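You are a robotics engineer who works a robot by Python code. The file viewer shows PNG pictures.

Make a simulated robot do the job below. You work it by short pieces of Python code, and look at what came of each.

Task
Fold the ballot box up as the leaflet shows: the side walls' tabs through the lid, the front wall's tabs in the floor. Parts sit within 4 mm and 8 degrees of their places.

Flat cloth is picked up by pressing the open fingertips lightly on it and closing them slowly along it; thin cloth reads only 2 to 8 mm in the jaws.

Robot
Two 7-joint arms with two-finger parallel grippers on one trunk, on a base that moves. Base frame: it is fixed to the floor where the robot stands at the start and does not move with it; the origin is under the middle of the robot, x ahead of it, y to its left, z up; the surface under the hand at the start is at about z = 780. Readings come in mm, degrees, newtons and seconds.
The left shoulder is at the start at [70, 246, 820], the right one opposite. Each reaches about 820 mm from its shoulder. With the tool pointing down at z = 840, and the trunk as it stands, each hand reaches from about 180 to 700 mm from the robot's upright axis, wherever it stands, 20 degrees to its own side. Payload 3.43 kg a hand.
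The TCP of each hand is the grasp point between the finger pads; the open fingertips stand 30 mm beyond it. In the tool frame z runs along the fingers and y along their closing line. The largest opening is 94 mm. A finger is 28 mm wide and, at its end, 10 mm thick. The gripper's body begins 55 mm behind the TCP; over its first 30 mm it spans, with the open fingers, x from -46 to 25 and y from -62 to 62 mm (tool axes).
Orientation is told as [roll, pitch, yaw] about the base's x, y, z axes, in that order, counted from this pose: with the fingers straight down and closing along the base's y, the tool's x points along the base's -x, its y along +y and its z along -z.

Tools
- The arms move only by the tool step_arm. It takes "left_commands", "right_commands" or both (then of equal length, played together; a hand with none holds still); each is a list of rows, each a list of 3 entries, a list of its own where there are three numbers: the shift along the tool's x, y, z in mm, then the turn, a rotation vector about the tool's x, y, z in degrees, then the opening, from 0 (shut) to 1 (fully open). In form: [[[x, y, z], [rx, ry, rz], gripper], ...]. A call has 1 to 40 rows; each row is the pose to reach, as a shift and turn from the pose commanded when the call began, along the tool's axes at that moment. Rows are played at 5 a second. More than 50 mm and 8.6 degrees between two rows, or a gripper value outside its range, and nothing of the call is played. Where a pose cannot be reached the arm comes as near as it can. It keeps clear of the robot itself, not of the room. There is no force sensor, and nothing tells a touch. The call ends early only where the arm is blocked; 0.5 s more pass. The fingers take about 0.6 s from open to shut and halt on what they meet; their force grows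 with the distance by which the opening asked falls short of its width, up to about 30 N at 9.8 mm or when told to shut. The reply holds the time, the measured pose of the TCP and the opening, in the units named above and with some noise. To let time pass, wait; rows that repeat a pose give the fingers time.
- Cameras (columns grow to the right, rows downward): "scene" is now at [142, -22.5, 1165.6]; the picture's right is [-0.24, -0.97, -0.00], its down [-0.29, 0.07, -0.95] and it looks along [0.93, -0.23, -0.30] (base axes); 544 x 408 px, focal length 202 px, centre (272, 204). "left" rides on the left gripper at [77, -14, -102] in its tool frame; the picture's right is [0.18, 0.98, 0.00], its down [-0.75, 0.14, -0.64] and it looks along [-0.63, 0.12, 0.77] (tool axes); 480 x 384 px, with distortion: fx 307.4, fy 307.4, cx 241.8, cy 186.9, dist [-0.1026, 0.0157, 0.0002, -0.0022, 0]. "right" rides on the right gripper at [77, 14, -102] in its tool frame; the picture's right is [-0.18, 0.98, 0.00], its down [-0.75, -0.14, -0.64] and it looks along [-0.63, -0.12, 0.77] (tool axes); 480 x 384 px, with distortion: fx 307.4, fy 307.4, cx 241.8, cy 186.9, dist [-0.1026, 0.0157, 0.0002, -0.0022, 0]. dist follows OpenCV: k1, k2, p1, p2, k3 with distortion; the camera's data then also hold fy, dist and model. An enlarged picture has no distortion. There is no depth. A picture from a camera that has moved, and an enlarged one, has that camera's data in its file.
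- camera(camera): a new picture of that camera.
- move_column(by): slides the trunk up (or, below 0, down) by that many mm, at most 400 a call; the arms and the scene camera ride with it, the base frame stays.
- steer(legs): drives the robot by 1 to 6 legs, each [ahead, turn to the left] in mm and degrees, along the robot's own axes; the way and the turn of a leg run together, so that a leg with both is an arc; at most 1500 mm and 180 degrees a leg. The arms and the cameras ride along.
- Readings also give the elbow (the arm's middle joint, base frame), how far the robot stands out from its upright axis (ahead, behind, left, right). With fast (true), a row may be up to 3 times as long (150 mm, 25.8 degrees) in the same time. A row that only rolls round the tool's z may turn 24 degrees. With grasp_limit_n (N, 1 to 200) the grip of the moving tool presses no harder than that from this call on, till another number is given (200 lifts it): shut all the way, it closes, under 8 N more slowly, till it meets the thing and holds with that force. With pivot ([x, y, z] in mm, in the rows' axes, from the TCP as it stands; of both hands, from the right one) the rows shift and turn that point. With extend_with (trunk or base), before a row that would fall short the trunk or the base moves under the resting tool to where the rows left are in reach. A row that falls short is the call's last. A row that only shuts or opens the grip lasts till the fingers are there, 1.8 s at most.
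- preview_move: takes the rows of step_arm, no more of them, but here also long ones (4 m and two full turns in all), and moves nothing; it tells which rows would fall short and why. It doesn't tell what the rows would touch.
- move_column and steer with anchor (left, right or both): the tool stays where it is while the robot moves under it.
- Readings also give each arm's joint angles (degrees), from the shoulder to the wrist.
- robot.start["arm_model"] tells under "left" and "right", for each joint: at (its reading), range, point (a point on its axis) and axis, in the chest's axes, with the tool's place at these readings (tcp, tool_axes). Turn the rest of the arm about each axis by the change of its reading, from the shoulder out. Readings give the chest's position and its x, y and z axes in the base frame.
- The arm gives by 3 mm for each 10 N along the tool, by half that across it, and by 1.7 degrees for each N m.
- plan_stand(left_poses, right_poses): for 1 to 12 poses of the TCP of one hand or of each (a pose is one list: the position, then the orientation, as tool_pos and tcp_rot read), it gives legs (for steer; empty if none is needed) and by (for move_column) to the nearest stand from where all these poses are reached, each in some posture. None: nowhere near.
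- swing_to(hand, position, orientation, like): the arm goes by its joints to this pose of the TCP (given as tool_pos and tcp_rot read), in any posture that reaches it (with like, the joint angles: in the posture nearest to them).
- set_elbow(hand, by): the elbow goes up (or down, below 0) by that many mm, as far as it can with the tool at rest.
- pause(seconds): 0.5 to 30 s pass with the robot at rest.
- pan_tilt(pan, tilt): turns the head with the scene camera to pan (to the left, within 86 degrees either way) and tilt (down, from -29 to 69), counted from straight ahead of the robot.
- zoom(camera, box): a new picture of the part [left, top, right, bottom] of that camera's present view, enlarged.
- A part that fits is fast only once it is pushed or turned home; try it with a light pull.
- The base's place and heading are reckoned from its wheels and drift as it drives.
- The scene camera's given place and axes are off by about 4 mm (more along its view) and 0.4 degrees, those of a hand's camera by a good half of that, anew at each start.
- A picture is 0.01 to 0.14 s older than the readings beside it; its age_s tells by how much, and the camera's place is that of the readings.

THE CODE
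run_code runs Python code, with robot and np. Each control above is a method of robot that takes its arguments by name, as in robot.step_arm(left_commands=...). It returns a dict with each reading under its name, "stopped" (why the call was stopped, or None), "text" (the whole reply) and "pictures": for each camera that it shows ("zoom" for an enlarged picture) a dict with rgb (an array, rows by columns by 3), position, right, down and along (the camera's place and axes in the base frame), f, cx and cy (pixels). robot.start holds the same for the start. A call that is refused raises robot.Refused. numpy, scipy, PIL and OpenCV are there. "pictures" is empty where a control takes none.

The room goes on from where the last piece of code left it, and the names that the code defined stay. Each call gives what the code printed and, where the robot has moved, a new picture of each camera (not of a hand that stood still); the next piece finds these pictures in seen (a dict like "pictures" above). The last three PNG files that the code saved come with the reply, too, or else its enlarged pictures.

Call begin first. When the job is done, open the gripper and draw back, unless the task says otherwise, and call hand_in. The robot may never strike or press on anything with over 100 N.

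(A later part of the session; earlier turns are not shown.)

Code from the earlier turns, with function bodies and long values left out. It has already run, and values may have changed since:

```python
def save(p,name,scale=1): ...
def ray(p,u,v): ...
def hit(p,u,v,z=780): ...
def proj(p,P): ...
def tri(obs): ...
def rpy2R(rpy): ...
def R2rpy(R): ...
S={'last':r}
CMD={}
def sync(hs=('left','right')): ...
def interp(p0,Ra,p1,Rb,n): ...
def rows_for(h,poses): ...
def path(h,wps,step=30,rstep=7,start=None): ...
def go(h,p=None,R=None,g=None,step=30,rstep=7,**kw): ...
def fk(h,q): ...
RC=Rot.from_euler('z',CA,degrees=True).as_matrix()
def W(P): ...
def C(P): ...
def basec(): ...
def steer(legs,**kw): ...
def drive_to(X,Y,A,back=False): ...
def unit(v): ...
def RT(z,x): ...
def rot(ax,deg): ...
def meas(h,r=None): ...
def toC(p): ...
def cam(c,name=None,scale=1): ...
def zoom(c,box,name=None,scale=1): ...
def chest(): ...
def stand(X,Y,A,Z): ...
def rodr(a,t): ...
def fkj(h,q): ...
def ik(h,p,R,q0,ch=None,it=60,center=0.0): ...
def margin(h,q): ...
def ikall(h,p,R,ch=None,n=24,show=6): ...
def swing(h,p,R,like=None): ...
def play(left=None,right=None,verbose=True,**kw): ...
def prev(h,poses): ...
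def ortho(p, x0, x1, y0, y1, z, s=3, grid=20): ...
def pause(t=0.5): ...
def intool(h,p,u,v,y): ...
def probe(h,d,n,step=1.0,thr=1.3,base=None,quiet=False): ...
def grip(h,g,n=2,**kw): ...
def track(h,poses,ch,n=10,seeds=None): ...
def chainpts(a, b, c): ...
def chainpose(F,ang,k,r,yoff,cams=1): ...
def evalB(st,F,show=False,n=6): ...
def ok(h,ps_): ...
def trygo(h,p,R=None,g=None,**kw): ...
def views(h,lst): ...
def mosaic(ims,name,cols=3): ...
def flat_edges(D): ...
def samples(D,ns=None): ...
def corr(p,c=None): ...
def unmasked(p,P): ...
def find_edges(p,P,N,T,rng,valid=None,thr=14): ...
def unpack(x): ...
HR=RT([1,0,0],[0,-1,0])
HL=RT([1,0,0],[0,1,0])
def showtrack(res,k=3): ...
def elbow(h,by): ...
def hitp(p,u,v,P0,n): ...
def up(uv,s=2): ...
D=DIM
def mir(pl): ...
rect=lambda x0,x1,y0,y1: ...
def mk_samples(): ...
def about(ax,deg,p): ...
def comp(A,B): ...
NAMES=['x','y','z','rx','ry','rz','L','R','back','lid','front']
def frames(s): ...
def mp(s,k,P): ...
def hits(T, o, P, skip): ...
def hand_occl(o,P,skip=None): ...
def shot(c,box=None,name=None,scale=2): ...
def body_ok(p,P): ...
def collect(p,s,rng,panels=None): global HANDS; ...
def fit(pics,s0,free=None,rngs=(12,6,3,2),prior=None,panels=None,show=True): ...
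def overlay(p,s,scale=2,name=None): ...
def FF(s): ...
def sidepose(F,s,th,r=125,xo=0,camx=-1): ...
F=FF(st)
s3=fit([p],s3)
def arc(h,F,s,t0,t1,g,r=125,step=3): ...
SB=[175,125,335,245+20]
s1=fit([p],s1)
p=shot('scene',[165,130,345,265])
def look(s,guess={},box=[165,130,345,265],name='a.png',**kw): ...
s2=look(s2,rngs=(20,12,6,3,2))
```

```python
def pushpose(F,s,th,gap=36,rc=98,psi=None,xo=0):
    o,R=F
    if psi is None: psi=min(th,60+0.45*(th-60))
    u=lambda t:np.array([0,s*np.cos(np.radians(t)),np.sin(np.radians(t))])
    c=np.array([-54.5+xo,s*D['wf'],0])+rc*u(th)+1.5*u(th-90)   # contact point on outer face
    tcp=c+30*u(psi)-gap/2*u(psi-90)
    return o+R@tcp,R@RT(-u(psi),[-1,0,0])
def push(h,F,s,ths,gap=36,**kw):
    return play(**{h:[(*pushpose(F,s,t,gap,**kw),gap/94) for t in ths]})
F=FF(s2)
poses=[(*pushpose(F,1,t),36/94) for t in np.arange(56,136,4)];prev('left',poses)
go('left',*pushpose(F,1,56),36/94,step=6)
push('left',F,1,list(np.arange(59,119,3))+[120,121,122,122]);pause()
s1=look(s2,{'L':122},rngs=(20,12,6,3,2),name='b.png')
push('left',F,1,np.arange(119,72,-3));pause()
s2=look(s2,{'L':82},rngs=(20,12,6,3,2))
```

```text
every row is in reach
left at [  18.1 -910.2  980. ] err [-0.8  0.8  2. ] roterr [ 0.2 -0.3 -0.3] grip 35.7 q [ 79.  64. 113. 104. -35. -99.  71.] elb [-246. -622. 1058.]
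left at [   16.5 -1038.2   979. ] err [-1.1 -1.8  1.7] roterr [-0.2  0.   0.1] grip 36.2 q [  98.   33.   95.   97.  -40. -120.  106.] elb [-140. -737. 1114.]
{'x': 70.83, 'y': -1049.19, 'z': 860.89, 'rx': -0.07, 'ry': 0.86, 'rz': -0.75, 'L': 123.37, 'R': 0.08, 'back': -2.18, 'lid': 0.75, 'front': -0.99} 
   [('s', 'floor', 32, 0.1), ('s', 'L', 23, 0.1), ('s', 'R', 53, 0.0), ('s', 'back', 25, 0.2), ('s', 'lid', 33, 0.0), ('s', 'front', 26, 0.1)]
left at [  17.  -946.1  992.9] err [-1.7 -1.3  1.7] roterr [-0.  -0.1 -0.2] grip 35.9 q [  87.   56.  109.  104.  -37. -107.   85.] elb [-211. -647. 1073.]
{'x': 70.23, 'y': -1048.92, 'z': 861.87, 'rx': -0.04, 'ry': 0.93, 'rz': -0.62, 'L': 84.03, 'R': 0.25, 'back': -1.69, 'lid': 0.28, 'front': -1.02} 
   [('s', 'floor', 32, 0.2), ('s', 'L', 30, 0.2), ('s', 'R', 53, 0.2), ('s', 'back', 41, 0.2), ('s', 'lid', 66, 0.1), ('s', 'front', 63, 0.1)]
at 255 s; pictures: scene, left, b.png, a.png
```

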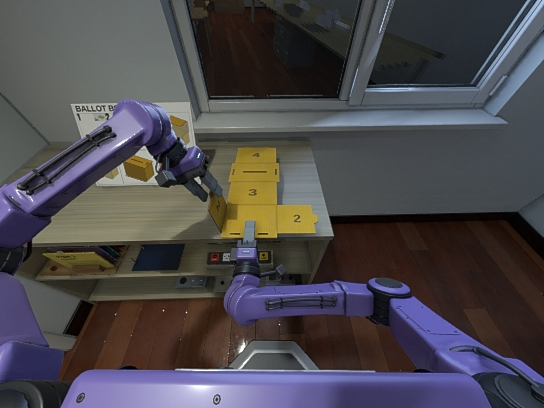

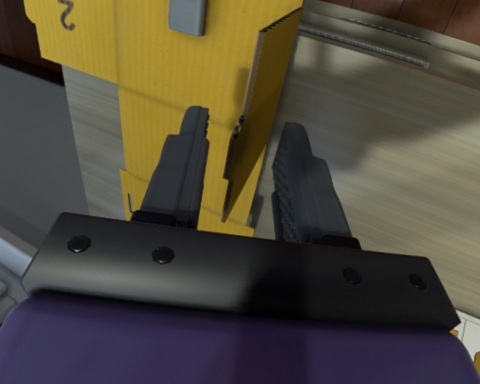

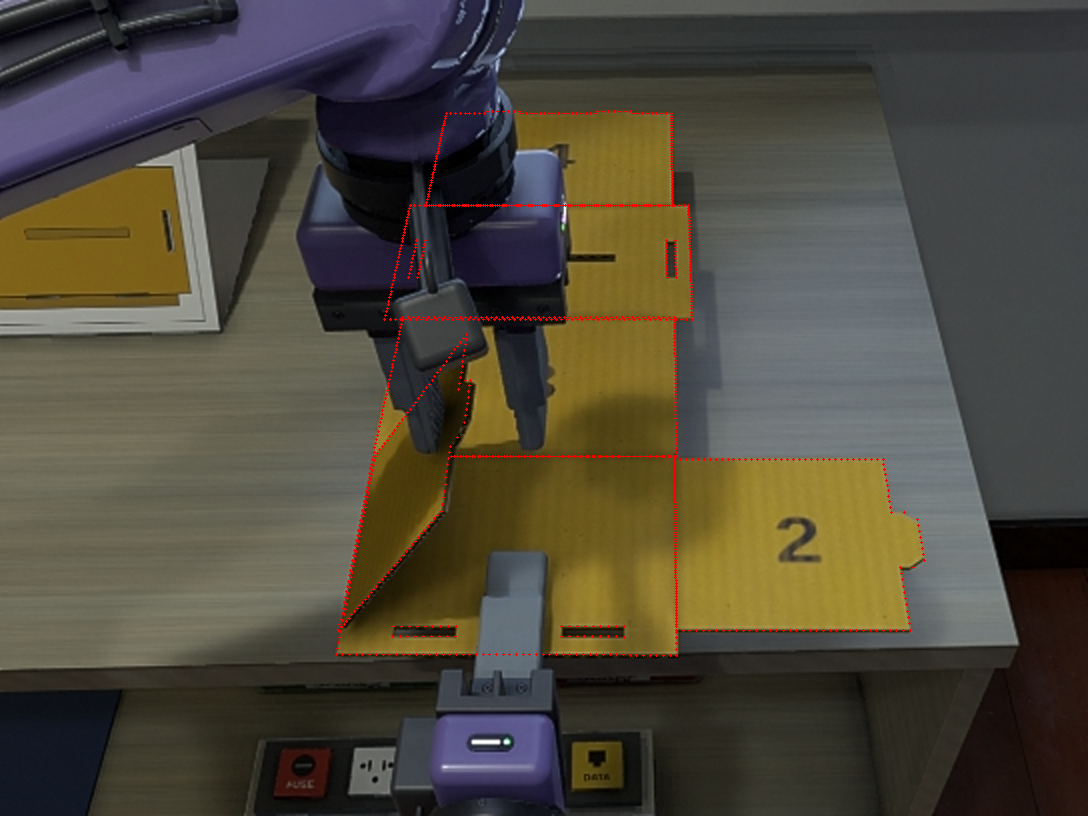

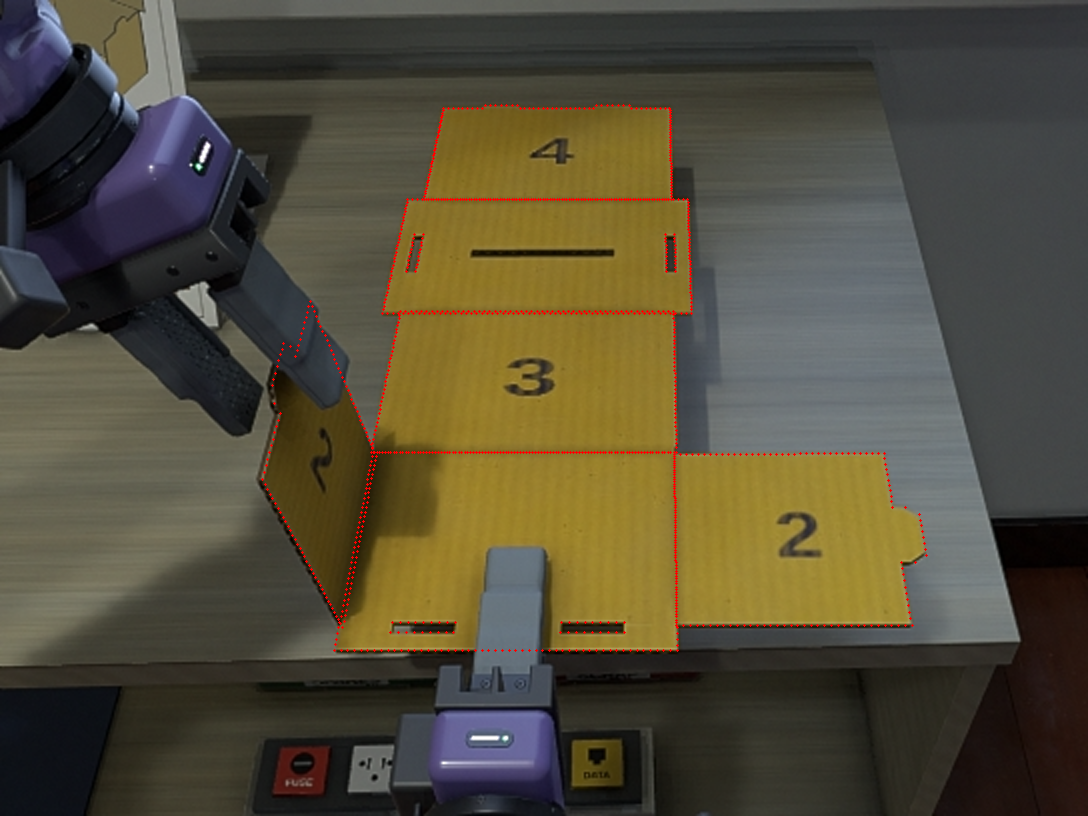

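```python
def overbend(h,F,s,th,back=82,start=None):
    ths=list(np.arange(start or back,th-5,3))+[th-4,th-3,th-2,th-1,th-.5,th,th]
    push(h,F,s,ths);push(h,F,s,np.linspace(th,back,15)[1:]);pause()
overbend('left',F,1,127.5,start=77)
def sub(s,**kw):
    s=s.copy()
    for k,v in kw.items(): s[NAMES.index(k)]=v
    return s
p=shot('scene',[195,160,315,250]);pl=shot('left')
s2=fit([p],sub(s2,L=88.4));s3=fit([p,pl],s2)
# view from above
go('left',CMD['left'][0]+[0,0,40],g=1)
trygo('left',[10,-1000,1060],RT([0.1,-0.25,-1],[-1,0,0]),1);pause()
pl2=shot('left',[110,0,370,208]);
s4=fit([p,pl2],s3);overlay(pl2,s4,name='a.png');overlay(p,s4,name='b.png');
```

```text
left at [   16.9 -1046.4   972.1] err [-0.5 -0.8  0.8] roterr [-0.1 -0.1  0. ] grip 36.0 q [ 100.   30.   93.   96.  -39. -120.  108.] elb [-138. -754. 1120.]
left at [  19.1 -960.5  996.4] err [ 0.4 -0.1  2.5] roterr [-0.  -0.4 -0.2] grip 35.9 q [  91.   52.  106.  104.  -38. -109.   89.] elb [-198. -658. 1078.]
{'x': 69.49, 'y': -1049.3, 'z': 862.41, 'rx': -0.08, 'ry': 1.06, 'rz': -0.59, 'L': 92.53, 'R': 0.31, 'back': -1.79, 'lid': 0.35, 'front': -0.55} 
   [('s', 'floor', 32, 0.2), ('s', 'L', 29, 0.2), ('s', 'R', 44, 0.1), ('s', 'back', 31, 0.2), ('s', 'lid', 66, 0.1), ('s', 'front', 4, 0.2)]
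{'x': 68.82, 'y': -1049.54, 'z': 863.65, 'rx': 0.07, 'ry': 1.04, 'rz': -0.53, 'L': 92.48, 'R': 0.11, 'back': -2.07, 'lid': 0.11, 'front': 0.29} 
   [('s', 'floor', 33, 0.3), ('s', 'L', 29, 0.1), ('s', 'R', 44, 0.1), ('s', 'back', 31, 0.2), ('s', 'lid', 66, 0.1), ('s', 'front', 4, 0.3), ('l', 'L', 9, 1.8), ('l', 'R', 6, 0.7), ('l', 'back', 37, 0.2), ('l', 'lid', 24, 0.1)]
left at [  16.2 -960.7 1033.6] err [-2.4 -0.3 -0.3] roterr [-0.1 -0.2 -0.2] grip 94.0 q [  97.   51.  105.  101.  -32. -113.   92.] elb [-197. -664. 1104.]
left at [   8.  -999.8 1062.2] err [-2.   0.2  2.2] roterr [-0.2 -0.  -0.1] grip 94.0 q [ 104.   45.  102.  103.  -35. -115.  102.] elb [-176. -686. 1127.]
{'x': 68.86, 'y': -1049.55, 'z': 863.32, 'rx': -0.05, 'ry': 1.09, 'rz': -0.51, 'L': 92.46, 'R': 0.09, 'back': -1.84, 'lid': -0.24, 'front': 0.87} 
   [('s', 'floor', 33, 0.2), ('s', 'L', 29, 0.1), ('s', 'R', 44, 0.1), ('s', 'back', 31, 0.1), ('s', 'lid', 66, 0.1), ('s', 'front', 4, 0.3), ('l', 'back', 35, 0.2), ('l', 'lid', 47, 0.1), ('l', 'front', 4, 0.1)]
at 267 s; pictures: scene, left, a.png, b.png
```

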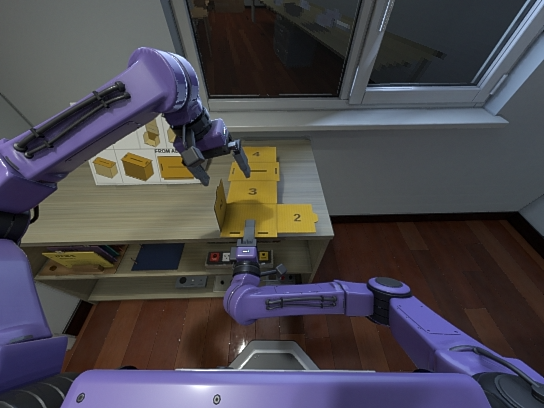

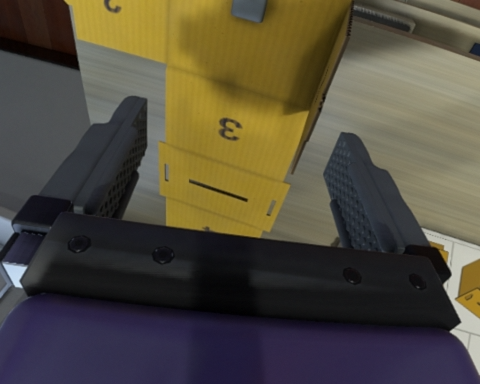

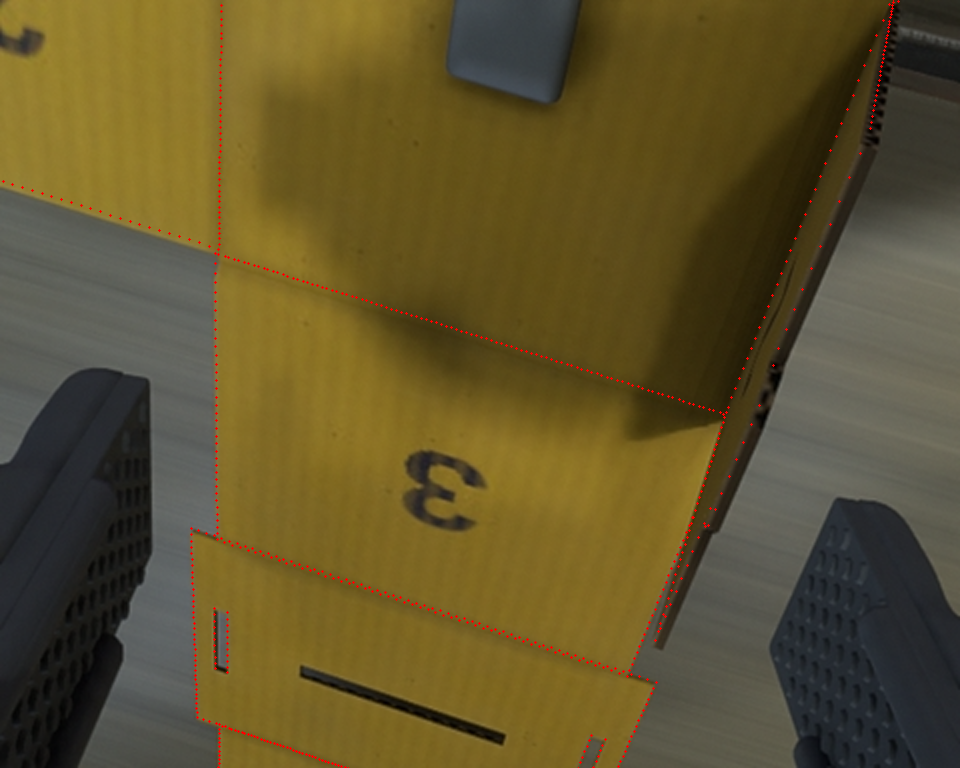

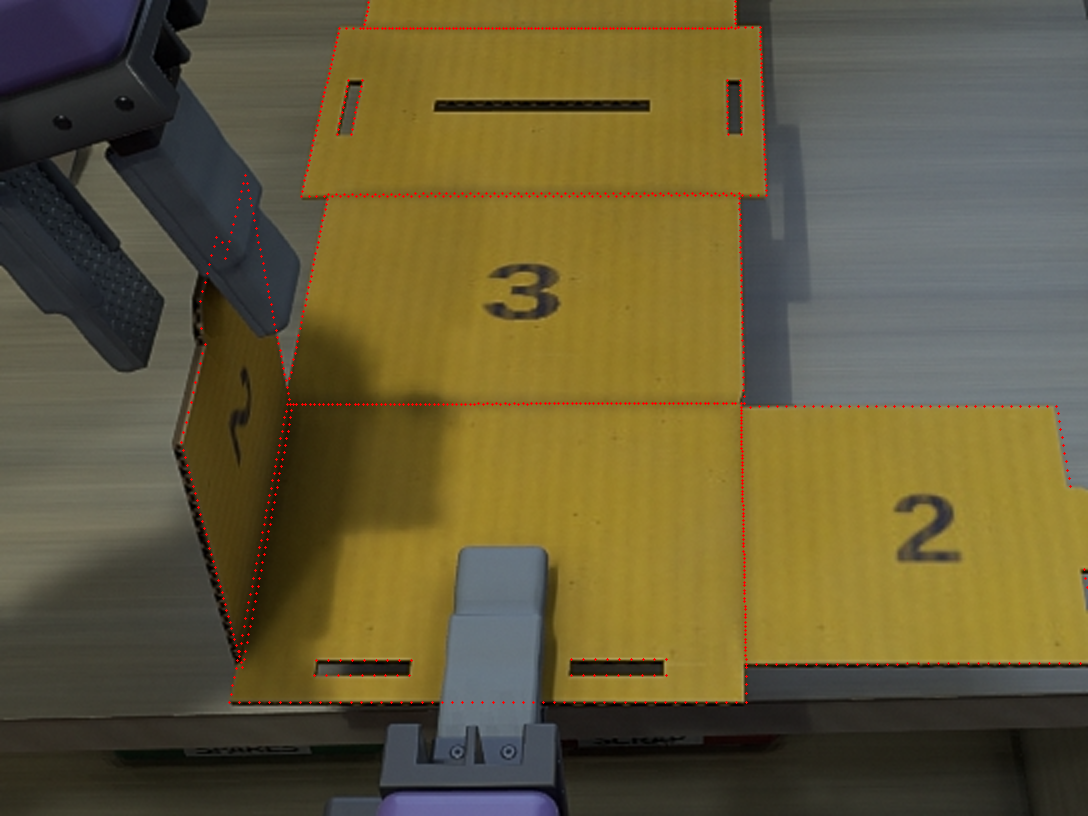

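```python
def pullpose(F,s,th,gap=36,rc=98,psi=None,xo=0):
    o,R=F
    if psi is None: psi=min(th+6,88)
    u=lambda t:np.array([0,s*np.cos(np.radians(t)),np.sin(np.radians(t))])
    c=np.array([-54.5+xo,s*D['wf'],0])+rc*u(th)+1.5*u(th+90)
    tcp=c+30*u(psi)-gap/2*u(psi+90)
    return o+R@tcp,R@RT(-u(psi),[-1,0,0])
def pull(h,F,s,ths,gap=36,**kw):
    return play(**{h:[(*pullpose(F,s,t,gap,**kw),gap/94) for t in ths]},verbose=False)
P,R=pullpose(F,1,100)
go('left',P+[0,0,45],R,36/94);go('left',P,R,step=10)
BX=[195,160,315,250]
st=s4.copy()
for th in (80,74,70):
    pull('left',F,1,list(np.linspace(100,th,9))+[th]*2);pause()
    a=look(st,{'L':th},box=BX,name=None,show=False)
    pull('left',F,1,np.linspace(th,100,9));pause()
    st=look(st,box=BX,name=None,show=False);print(th,'held',round(a[6],2),'rest',round(st[6],2),'rx',round(st[3],2))
    if st[6]<90.6: break
```

```text
left at [  16.3 -968.5 1037.4] err [-2.2 -0.2  4.1] roterr [-0.1 -0.4 -0.4] grip 35.6 q [ 107.   42.   94.   98.  -28. -128.  104.] elb [-171. -698. 1142.]
left at [  17.9 -968.8  990. ] err [-0.6 -0.5  1.7] roterr [-0.2 -0.4 -0.4] grip 35.6 q [ 100.   44.   95.  101.  -36. -122.  101.] elb [-173. -693. 1112.]
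80 held 80.64 rest 83.91 rx -0.06
at 275 s; pictures: scene, left, 307_zoom.png, 310_zoom.png
```

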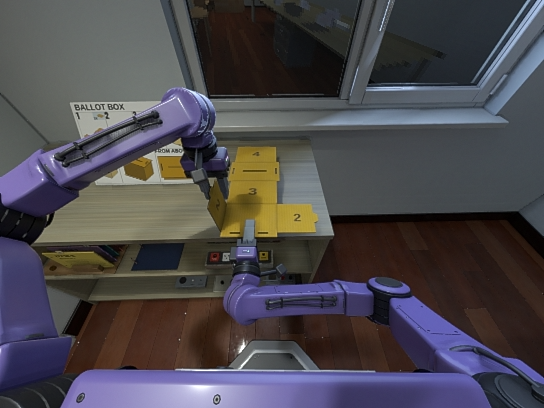

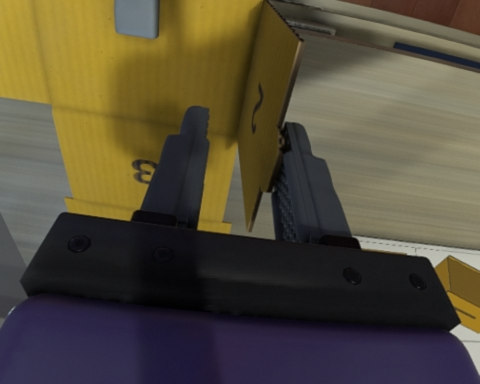

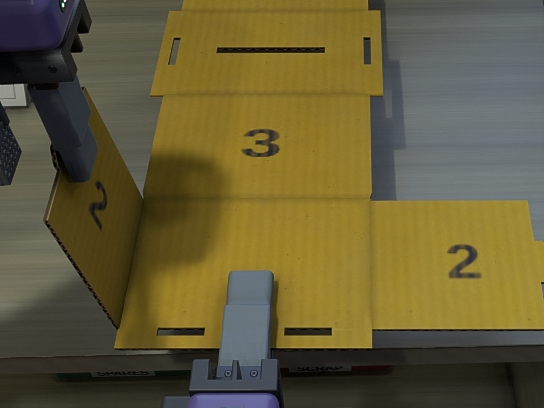

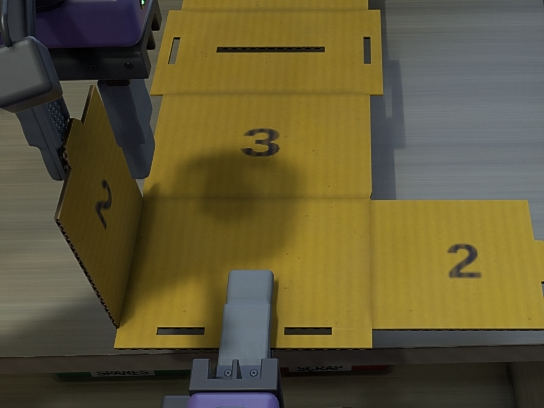

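```python
def nudge_in(h,F,s,th,frm=80,psi=80):
    play(**{h:[(*pushpose(F,s,t,psi=psi),36/94) for t in list(np.linspace(frm,th,6))+[th]*2]},verbose=False);pause()
    a=look(st,{'L' if s>0 else 'R':th},box=BX,name=None,show=False)
    play(**{h:[(*pushpose(F,s,t,psi=psi),36/94) for t in np.linspace(th,frm,4)]},verbose=False);pause()
    b=look(a,box=BX,name=None,show=False);k=6 if s>0 else 7
    print(th,'held',round(a[k],2),'rest',round(b[k],2),'rx',round(b[3],2));return b
st=nudge_in('left',F,1,86,78)
st=nudge_in('left',F,1,98,80)
```

```text
86 held 87.25 rest 87.41 rx -0.17
98 held 99.05 rest 99.95 rx -0.26
at 283 s; pictures: scene, left, 317_zoom.png, 320_zoom.png, 323_zoom.png
```

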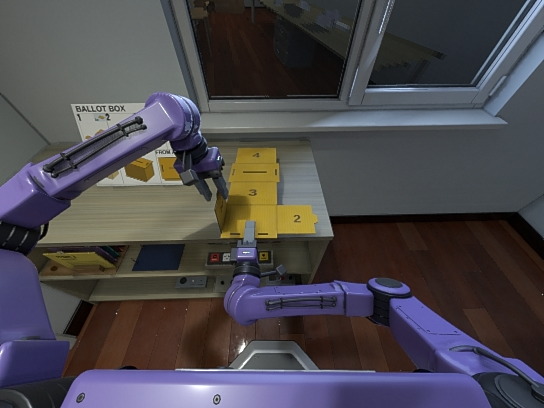

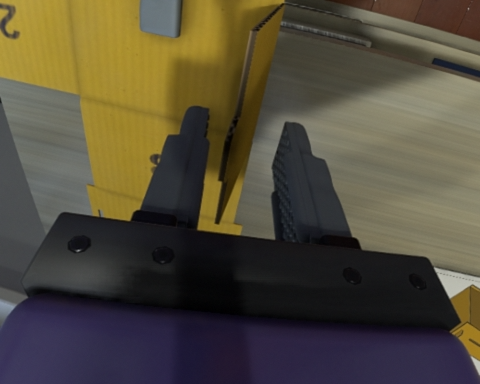

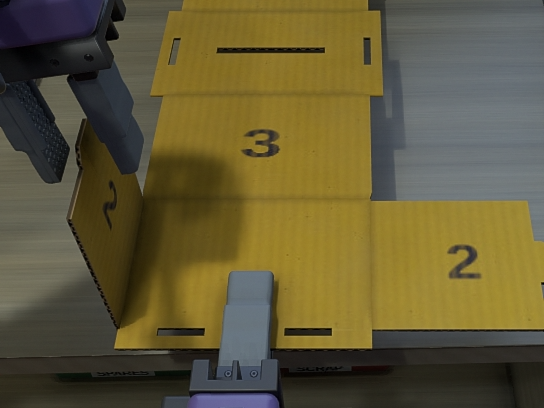

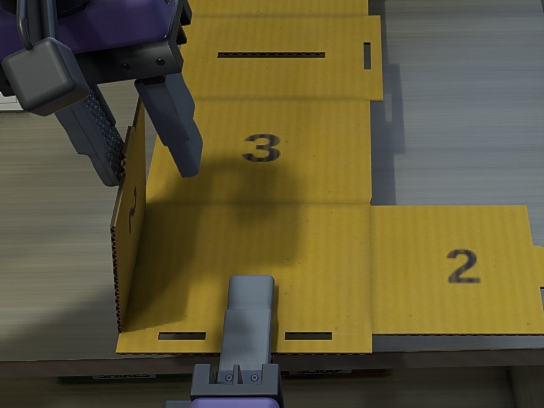

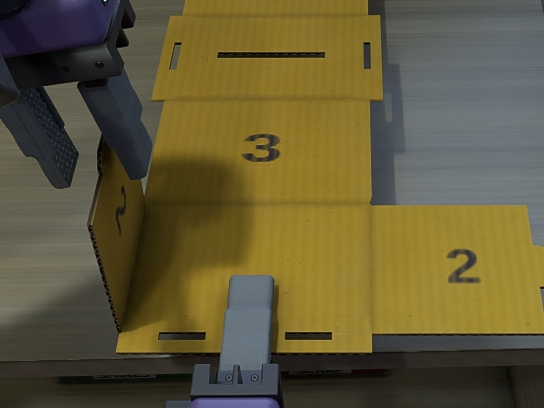

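```python
def score(p,s,panels):
    sc=0
    for k,Pl,uv,n in collect(p,s,2.5,panels):
        if len(Pl): r=((proj(p,mp(s,k,Pl))-uv)*n).sum(1);sc+=np.exp(-r*r/4).sum()
    return sc
SUBP={'L':['L'],'R':['R'],'back':['back'],'lid':['lid'],'front':['front']}
def search(pics,s,k,lo,hi,step=0.5):
    vals=np.arange(lo,hi+1e-6,step);sc=[sum(score(p,sub(s,**{k:v}),SUBP[k]) for p in pics) for v in vals]
    return sub(s,**{k:vals[int(np.argmax(sc))]})
def look(s,srch={},box=[165,130,345,265],name='a.png',extra=[],**kw):
    p=shot('scene',box);S['pic']=p;pics=[p]+list(extra)
    s=fit(pics,s,free=NAMES[:6],panels=['floor']+[k for k in ('L','R','back') if k not in srch],show=False)
    for k,(lo,hi) in srch.items(): s=search(pics,s,k,lo,hi)
    s=fit(pics,s,rngs=(5,3,2),**kw)
    if name: overlay(p,s,name=name)
    else: save(p,'z.png',0.25)
    return s
st=look(st,{'L':(80,105)},box=BX,name=None)
pull('left',F,1,list(np.linspace(100,86,6))+[86]*2,psi=88);pull('left',F,1,[90,94,97],psi=88);pause()
st=look(st,{'L':(80,105)},box=BX,name=None)
def nudge_in(h,F,s,th,frm=80,psi=80):
    k='L' if s>0 else 'R'
    play(**{h:[(*pushpose(F,s,t,psi=psi),36/94) for t in list(np.linspace(frm,th-1.5,5))+[th-1,th-.5,th,th]]},verbose=False)
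    play(**{h:[(*pushpose(F,s,t,psi=psi),36/94) for t in np.linspace(th,frm,4)]},verbose=False);pause()
    b=look(st,{k:(80,100)},box=BX,name=None,show=False)
    print(th,'rest',round(b[NAMES.index(k)],2),'rx',round(b[3],2));return b
go('left',*pushpose(F,1,80,psi=80),step=5,rstep=3)
st=nudge_in('left',F,1,88,80)
```

```text
{'x': 69.5, 'y': -1049.25, 'z': 862.45, 'rx': -0.23, 'ry': 1.09, 'rz': -0.6, 'L': 92.75, 'R': 0.07, 'back': -1.63, 'lid': 0.05, 'front': 1.39} 
   [('s', 'floor', 32, 0.3), ('s', 'L', 27, 0.1), ('s', 'R', 44, 0.1), ('s', 'back', 30, 0.2), ('s', 'lid', 66, 0.1), ('s', 'front', 6, 0.2)]
{'x': 69.68, 'y': -1049.45, 'z': 862.22, 'rx': -0.14, 'ry': 1.06, 'rz': -0.59, 'L': 86.73, 'R': 0.11, 'back': -1.81, 'lid': 0.35, 'front': 2.16} 
   [('s', 'floor', 32, 0.4), ('s', 'L', 29, 0.2), ('s', 'R', 44, 0.1), ('s', 'back', 30, 0.2), ('s', 'lid', 35, 0.1), ('s', 'front', 2, 0.4)]
left at [  17.1 -962.9  993.2] err [-1.5  0.1  1.6] roterr [ 0.3 -0.1 -0.4] grip 35.6 q [  96.   48.  100.  102.  -37. -118.   96.] elb [-180. -678. 1101.]
88 rest 89.25 rx -0.11
at 291 s; pictures: scene, z.png
```

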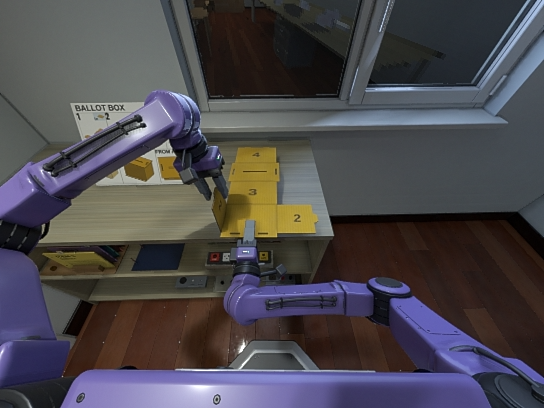

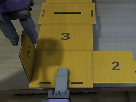

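```python
st=nudge_in('left',F,1,88.7,80)
go('left',CMD['left'][0]+[0,0,50],step=15)
trygo('left',[-10,-850,1020],RT([0.3,-0.6,-0.7],[-1,0,0]),0.6)
go('right',[-39,-1105,850],step=10)
go('right',[-39,-1105,790],step=8)
go('right',[-39,-1105,781.5],step=3)
grip('right',0.2);grip('right',0.5)
go('right',[-95,-1105,781.5],step=12)
go('right',[-95,-1150,830],step=20)
pause()
st=look(sub(st,x=61,y=-1105,z=780,ry=0,back=0,lid=0,front=0),box=[185,145,345,265],name='a.png')
```

```text
88.7 rest 89.89 rx -0.13
left at [  17.8 -964.  1043.6] err [-0.8 -1.   2. ] roterr [ 0.2  0.  -0.4] grip 35.6 q [ 102.   46.  100.   99.  -29. -123.  100.] elb [-184. -682. 1126.]
left at [  -8.7 -851.8 1021.8] err [ 1.3 -1.8  1.8] roterr [-0.2 -0.3 -0. ] grip 57.0 q [ 82.  88. 113. 120. -38. -77.  59.] elb [-356. -579. 1079.]
right at [  -40.8 -1104.3   848.9] err [-1.8  0.7 -1.1] roterr [-0.1  0.2 -0.3] grip 7.0 q [ 41.  21.  88. 116. -89. 116. 139.] elb [ -228. -1440.   857.]
right at [  -39.6 -1104.7   790.2] err [-0.6  0.3  0.2] roterr [-0.2  0.1 -0.4] grip 7.0 q [ 39.  20.  84. 107. -90. 113. 149.] elb [ -236. -1437.   849.]
right at [  -41.3 -1105.4   780.8] err [-2.3 -0.4 -0.7] roterr [-0.1  0.  -0.5] grip 7.0 q [ 38.  20.  83. 106. -91. 113. 150.] elb [ -239. -1432.   846.]
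right at [  -41.3 -1105.3   780.6] err [-2.3 -0.3 -0.9] roterr [-0.2  0.  -0.5] grip 18.9 q [ 38.  20.  83. 106. -91. 113. 150.] elb [ -239. -1432.   846.]
right at [  -41.2 -1105.2   780.4] err [-2.2 -0.2 -1.1] roterr [-0.2  0.  -0.5] grip 47.0 q [ 38.  20.  83. 106. -91. 113. 150.] elb [ -239. -1432.   846.]
right at [  -96.4 -1104.9   781.3] err [-1.4  0.1 -0.2] roterr [-0.2  0.1 -0.3] grip 47.0 q [  32.   20.   81.  111. -101.  119.  144.] elb [ -266. -1437.   833.]
right at [  -95.7 -1150.1   829.7] err [-0.7 -0.1 -0.3] roterr [-0.1  0.2 -0.1] grip 47.0 q [  34.   31.   83.  125. -100.  119.  139.] elb [ -261. -1484.   853.]
{'x': 60.73, 'y': -1104.1, 'z': 780.06, 'rx': -0.12, 'ry': 0.42, 'rz': -0.66, 'L': 89.74, 'R': -0.15, 'back': 0.58, 'lid': 0.21, 'front': -0.63} 
   [('s', 'floor', 36, 0.1), ('s', 'L', 46, 0.2), ('s', 'R', 53, 0.1), ('s', 'back', 40, 0.1), ('s', 'lid', 66, 0.1), ('s', 'front', 63, 0.1)]
at 308 s; pictures: scene, right, left, z.png, a.png
```

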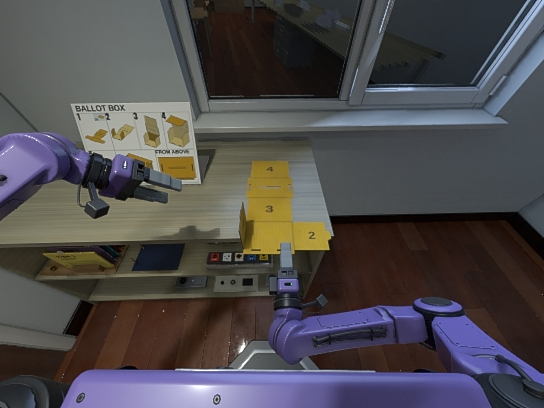

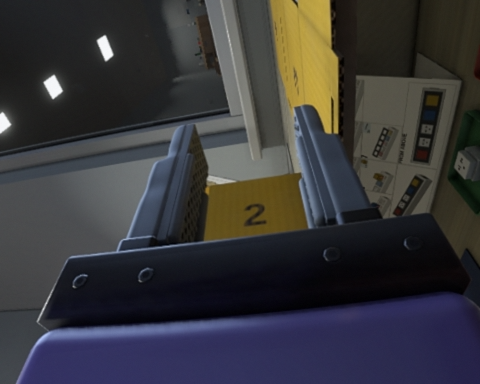

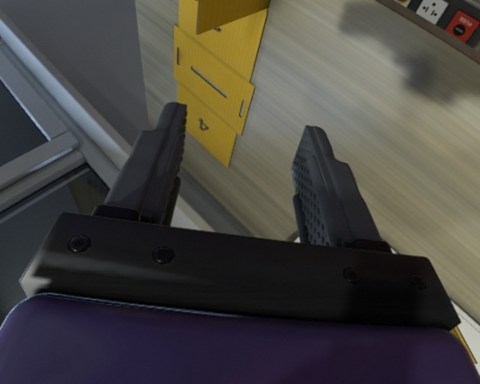

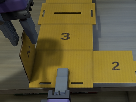

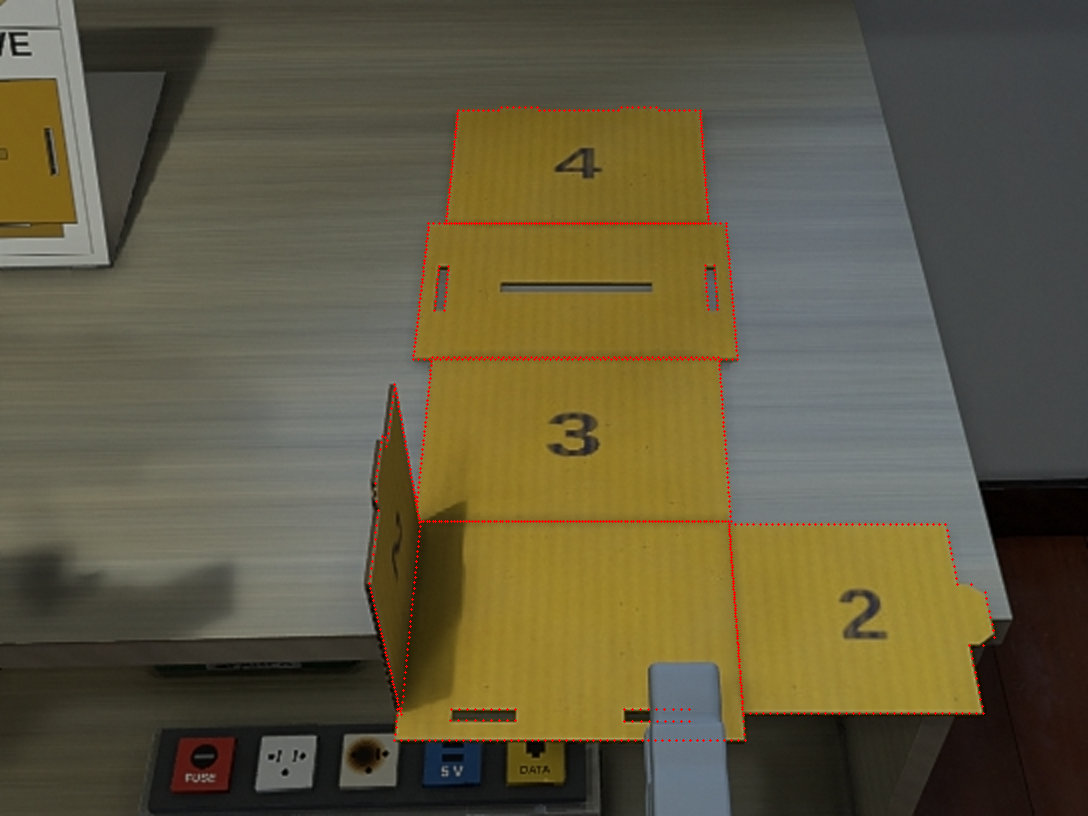

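```python
trygo('right',[-70,-1230,930],RT([0.8,0.6,0],[0.6,-0.8,0]))
trygo('right',[0,-1450,960],RT([0,1,0],[1,0,0]))
R=RT([0,1,0],[-1,0,0])
q,e,pts=ik('right',[10,-1460,950],R,[45,67,116,70,25,-108,15],center=0.3);print(q,e)
swing('right',[10,-1460,950],R,like=q)
P=[-90,-1000,960]
for q0 in ([23,21,93,124,-103,113,130],[3,18,107,124,130,-91,9]):
    q,e,pts=ik('left',P,HL,q0,center=0.3);print(q,e)
```

```text
NO right hand would fall short: row 4, 5, 6 (row 4: joint 4 at its end (1 is at the shoulder); short by 10.0 mm and 3.0 degrees; the last pose is in reach with the trunk moved by 50.0 mm; with extend_with the robot looks for a place from which the rows are in reach)
NO right hand would fall short: row 4, 5, 6, 7, 8, 9, 10, 11, 12, 13 (row 4: joint 3, 7 at its end (1 is at the shoulder); short by 4.0 mm and 1.0 degrees; another posture of the arm reaches the last pose; with extend_with the robot looks for a place from which the rows are in reach)
[  80.8   74.9   81.4   78.2   35.7 -106.3   16.1] 2.0663464846020033e-06
swing stopped (right hand): the arm was blocked; the commanded pose is now the measured one [   31.7 -1140.9   811.6] q [ 55.  45.  84. 115. -57.  51. 118.] elbow [ -229.2 -1544.8   938.4]
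[ 33.4  41.5  99.2 144.  -95.8 119.7 125.1] 0.16196840007100657
[ -6.1  26.7 127.5 144.  132.9 -81.3  -5.4] 0.16146539199206975
at 310 s; pictures: scene, right
```

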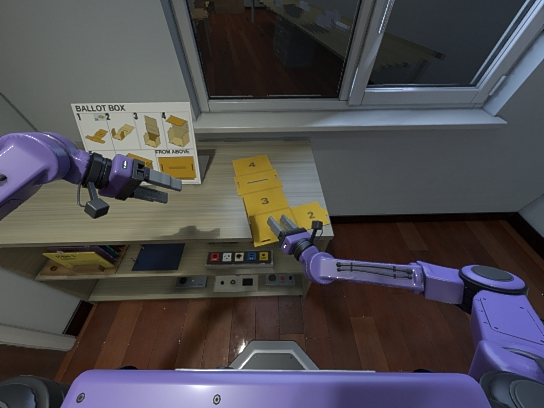

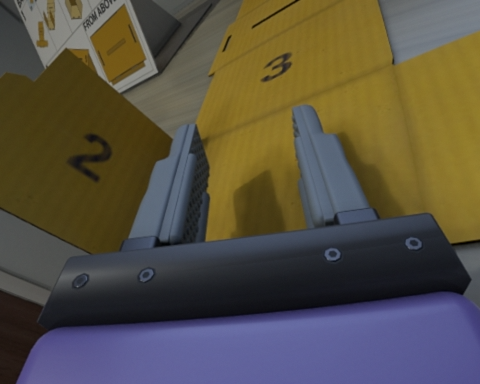

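```python
print(S['last']['text']);print(CMD['right'])
def trygo(h,p,R=None,g=None,**kw):
    ps_=path(h,[(p,R,g)],kw.pop('step',30),kw.pop('rstep',7));o,t=ok(h,ps_)
    if not o: raise RuntimeError('unreachable: '+t)
    play(**{h:ps_},**kw);return True
trygo('right',CMD['right'][0]+[0,-10,90],step=10)
pause();p=shot('scene',[205,140,365,260],'a.png')
```

```text
t: 310.4
left_tool_pos: [492.1, -303.2, 1020.7]
left_tcp_rot: [-42.2, -13.9, -63.8]
left_grip_width: 57.0
left_joint angles: [81.8, 88.0, 113.3, 119.7, -38.5, -76.8, 59.3]
left_elbow: [672.4, 98.3, 1075.0]
right_tool_pos: [222.3, -415.5, 811.6]
right_tcp_rot: [-75.6, 64.0, 59.5]
right_grip_width: 45.3
right_joint angles: [54.9, 44.6, 84.0, 115.1, -57.4, 51.2, 117.7]
right_elbow: [-233.5, -262.5, 938.4]
trunk travel left (down, up): [-652.0, 188.0]
robot x, y, heading: [120.5, 82.5, -76.6]
stands out: [549.0, 272.0, 600.0, 494.0]
chest position: [124.0, 83.0, 1070.8]
chest axes: [[0.2309, -0.973, 0.0015], [0.973, 0.2309, 0.0001], [-0.0004, 0.0015, 1.0]]
head pan, tilt: [0.0, 50.1]
stopped (right hand): the arm was blocked; the commanded pose is now the measured one
(array([   31.7, -1140.9,   811.6]), array([[ 0.3,  0.4,  0.8],
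       [-0.3, -0.8,  0.5],
       [ 0.9, -0.4, -0.1]]))
right at [   34.3 -1151.8   896.1] err [ 2.6 -0.9 -5.5] roterr [0.7 0.6 0.5] grip 46.8 q [ 66.  51.  85. 126. -40.  51. 110.] elb [ -222. -1570.   985.]
at 314 s; pictures: scene, right, a.png
```

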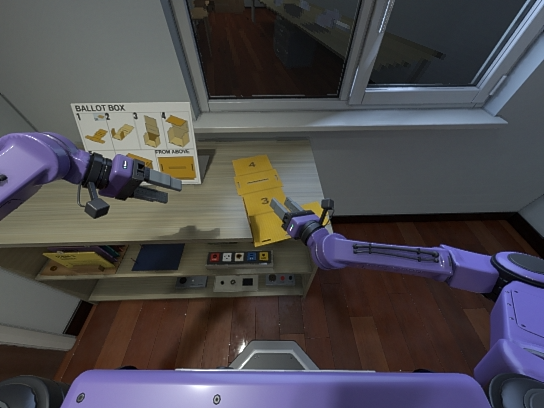

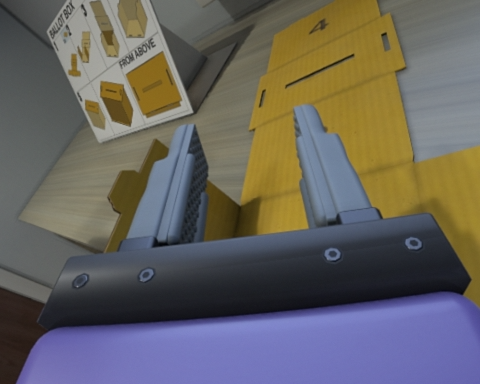

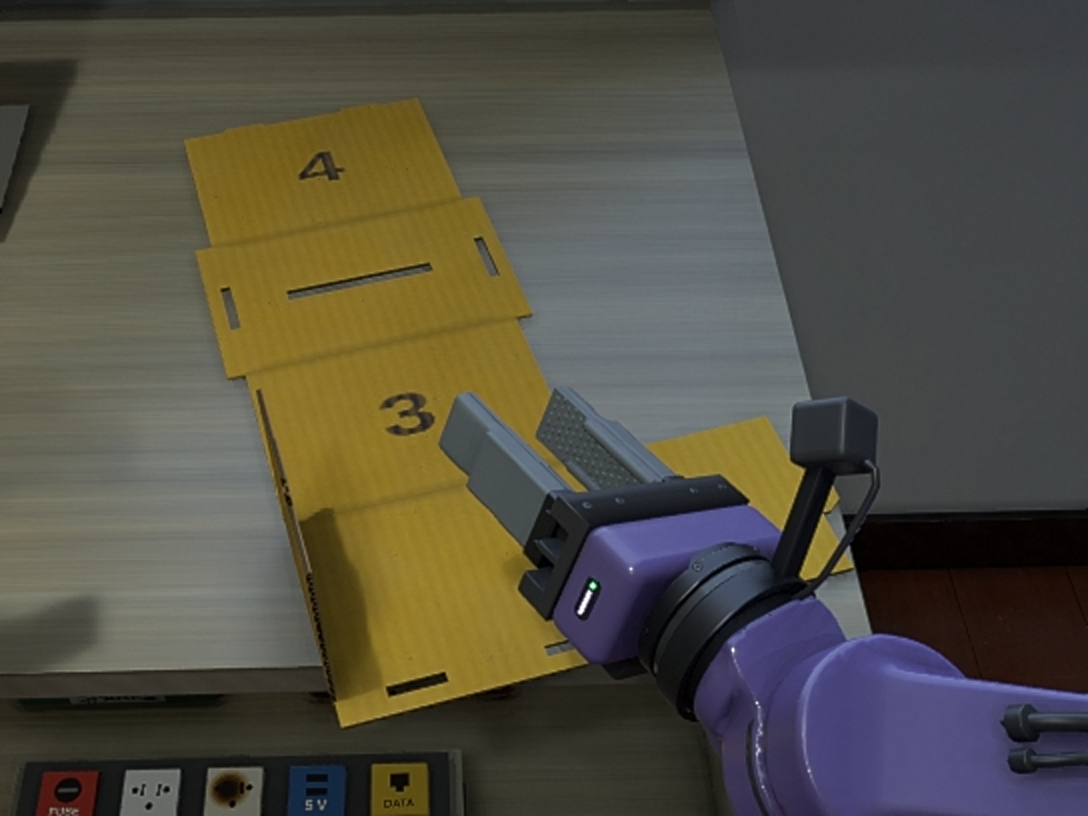

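```python
sync(['right'])
trygo('right',[40,-1230,1000],RT([0.55,0.7,-0.4],[0,0,1]),step=20)
trygo('right',[30,-1430,980],RT([0.15,0.9,-0.3],[0,0,1]),step=25)
pause();p=shot('scene',[205,140,365,260])
a=hit(p,*up((341,727)),781.5);b=hit(p,*up((186,141)),781.5);print(a,b)
yaw=np.degrees(np.arctan2(*(b-a)[[1,0]]));o=a+rot([0,0,1],yaw)@np.array([120.9,-79.3,0])
st=fit([p],sub(st,x=o[0],y=o[1],rz=yaw));overlay(p,st,name='a.png')
print([hit(p,*up(uv),778.5) for uv in [(5,674),(300,667),(870,650)]])
```

```text
right at [   40.2 -1231.3  1001.3] err [ 0.2 -1.3  1.3] roterr [-0.  -0.4  0.2] grip 46.8 q [146.  54.  30. 125.  36.  -2.  73.] elb [ -289. -1585.  1208.]
right at [   32.3 -1430.5   980.3] err [ 2.3 -0.5  0.3] roterr [-0.  -0.2  0. ] grip 46.8 q [146.  60.  10.  91.  39. -82.  91.] elb [ -304. -1611.  1177.]
[  -35.6 -1059.8   781.5] [ 398.1 -937.   781.5]
{'x': 101.15, 'y': -1102.98, 'z': 780.06, 'rx': -0.11, 'ry': 0.33, 'rz': 15.8, 'L': 89.74, 'R': 0.37, 'back': 0.69, 'lid': -0.26, 'front': -0.37} 
   [('s', 'floor', 50, 0.1), ('s', 'R', 53, 0.1), ('s', 'back', 41, 0.2), ('s', 'lid', 66, 0.1), ('s', 'front', 63, 0.1)]
[array([  -4.2, -896.8,  778.5]), array([   -1.7, -1038.3,   778.5]), array([    4.9, -1314.7,   778.5])]
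at 319 s; pictures: scene, right, a.png
```

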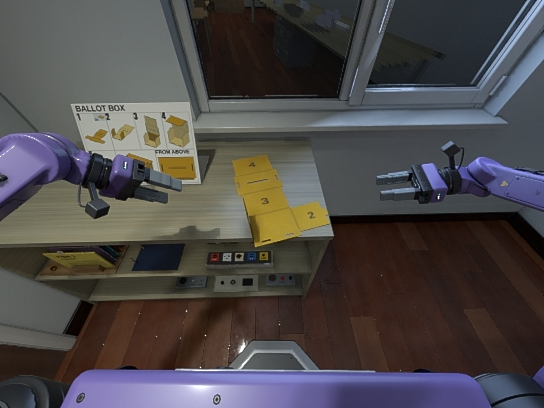

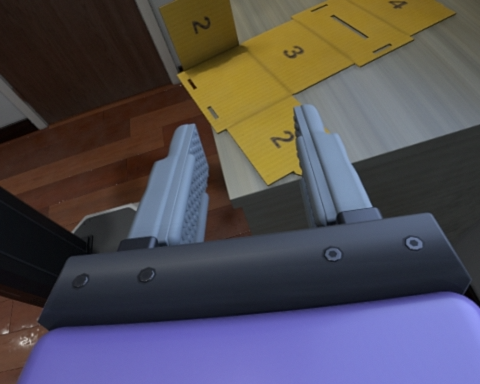

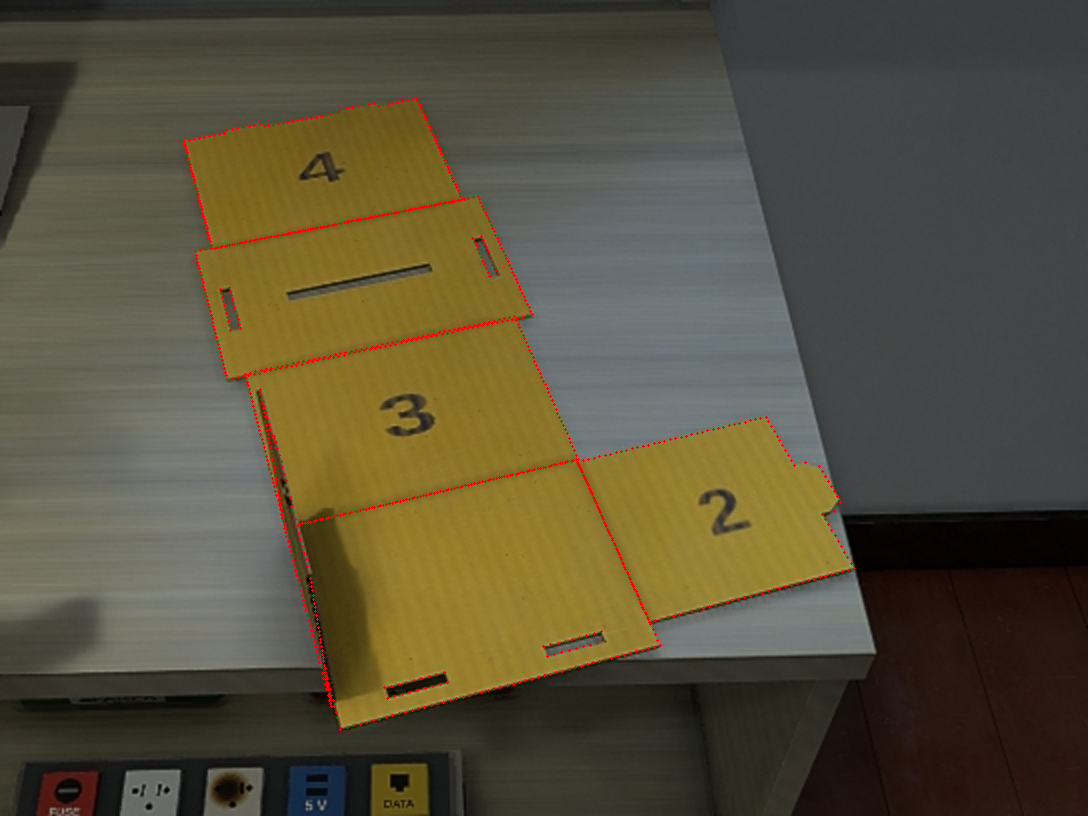

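```python
def sim(h,ps_,q=None,ch=None):
    q=np.array(S['last'][h+'_joint angles']) if q is None else np.array(q,float);m=99;worst=0;jump=0
    for P in ps_:
        q2,e,pts=ik(h,P[0],P[1],q,ch,it=30);jump=max(jump,np.abs(q2-q).max());q=q2;m=min(m,margin(h,q));worst=max(worst,e)
    return 'm%.0f e%.3f jump%.0f'%(m,worst,jump),np.round(q),np.round(pts[3])
for nm,H in (('camL',HL),('camR',HR)):
  for wp in ([([20,-930,1020],RT([0.7,-0.7,0],[0,0,1]),0.5)],[([20,-930,1020],RT([0.7,-0.7,0],[0,0,1]),0.5),([60,-1000,1030],RT([1,-0.1,0],[0,0,1]),0.5)],[([0,-1000,1030],RT([0.6,-0.3,-0.7],[-1,0,0]),0.5)],[([20,-930,1020],RT([0.7,-0.7,0],[-0.7,-0.7,0]),0.5)]):
    ps_=path('left',wp+[([-10,-1080,990],H,0.5),([-95,-1100,900],H,0.5),([-95,-1100,781],H,0.5)],step=45,rstep=8.4)
    print(nm,len(ps_),sim('left',ps_),ok('left',ps_)[1][:150])
```

```text
camL 33 ('m0 e0.001 jump49', array([  7.,  25., 103., 114., 132., -94.,  27.]), array([-357., -773.,  801.])) left hand would fall short: row 30, 31, 32, 33 (row 30: the arm would meet the robot's body; short by 18.0 mm and 0.0 degrees; another posture of the 
camL 37 ('m0 e0.232 jump137', array([-28.,   6., 134., 114.,  88., -52.,  13.]), array([-517., -859.,  806.])) left hand would fall short: row 16, 17, 18, 19, 20, 21, 22, 23, 24, 25, 26, 34, 35, 36, 37 (row 16: the arm can't take that pose from this posture; sh
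camL 25 ('m0 e0.001 jump20', array([  59.,   16.,   57.,  114., -152., -154.,   87.]), array([-164., -815.,  912.])) every row is in reach
camL 35 ('m0 e1.326 jump104', array([ 170.,  -23.,   27.,  144.,  164.,  -36., -172.]), array([-331., -994., 1325.])) left hand would fall short: row 8, 28, 32, 33, 34, 35 (row 8: joint 1 at its end (1 is at the shoulder); short by 8.0 mm and 8.0 degrees; another post
camR 33 ('m0 e1.120 jump68', array([170., -23.,  26., 144., 164., -36., -34.]), array([-331., -994., 1325.])) left hand would fall short: row 19, 20, 21, 22, 23, 24, 25, 26, 27, 28, 29, 30, 31, 32, 33 (row 19: joint 4, 5 at its end (1 is at the shoulder); shor
camR 37 ('m0 e0.232 jump137', array([  18.,   26.,   94.,  114.,  142., -105., -146.]), array([-315., -767.,  813.])) left hand would fall short: row 16, 17, 18, 19, 20, 21, 22, 23, 24, 25, 26, 27, 28, 29, 30, 31, 32, 33, 34, 35, 36, 37 (row 16: the arm can't take tha
camR 20 ('m0 e0.718 jump19', array([  20.,   31.,  116.,  135., -164., -100.,  172.]), array([-296., -742.,  832.])) left hand would fall short: row 12, 13, 14, 15, 16, 17, 18, 19, 20 (row 12: joint 5, 7 at its end (1 is at the shoulder); short by 3.0 mm and 3.0 degr
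camR 19 ('m0 e0.135 jump104', array([  18.,   26.,   94.,  114.,  142., -105., -146.]), array([-315., -767.,  813.])) left hand would fall short: row 8, 10, 11, 12, 13, 14, 15, 16, 17 (row 8: joint 1 at its end (1 is at the shoulder); short by 27.0 mm and 7.0 degrees;
at 319 s; pictures: scene
```

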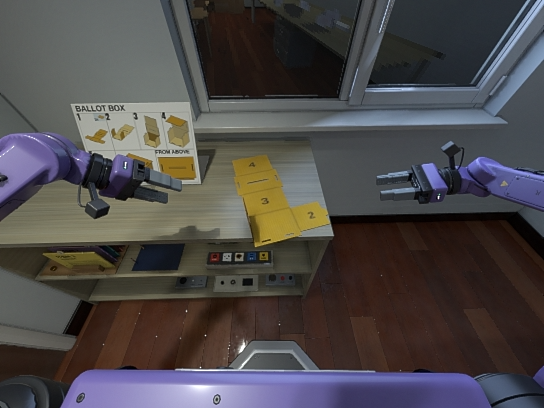

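```python
def column(by,**kw):
    r=robot.move_column(by=by,**kw);S['last']=r;sync();print('column',r['stopped'],chest()[0],CMD['left'][0],CMD['right'][0])
def swing(h,p,R,like=None):
    assert CMD[h][0][2]>1100 and p[2]>1100,'too low for a swing'
    kw={} if like is None else {'like':[float(x) for x in like]}
    r=robot.swing_to(hand=h,position=[float(x) for x in W(p)],orientation=[float(x) for x in R2rpy(RC@R)],**kw);S['last']=r
    sync([h]);print('swing',r['stopped'],CMD[h][0],'q',np.round(r[h+'_joint angles']),'elbow',C(r[h+'_elbow']))
    if r['stopped']: raise RuntimeError('swing stopped')
column(180)
P=[10,-1090,1160]
q,e,pts=ik('left',P,HL,[60,24,95,123,-70,110,135]);print(q,e)
swing('left',P,HL,like=q)
```

```text
column None [ -473.4 -1111.1  1249.7] [  -9.  -851.4 1199.1] [   32.5 -1430.3  1161.1]
[ 57.9  28.3  97.9 128.7 -68.8 119.  128.7] 9.099060377114954e-05
swing None [    9.8 -1090.7  1159.8] q [ 95.  25.  70. 129. -52. 132. 149.] elbow [-124.3 -777.1 1262.7]
at 326 s; pictures: scene, right, left
```

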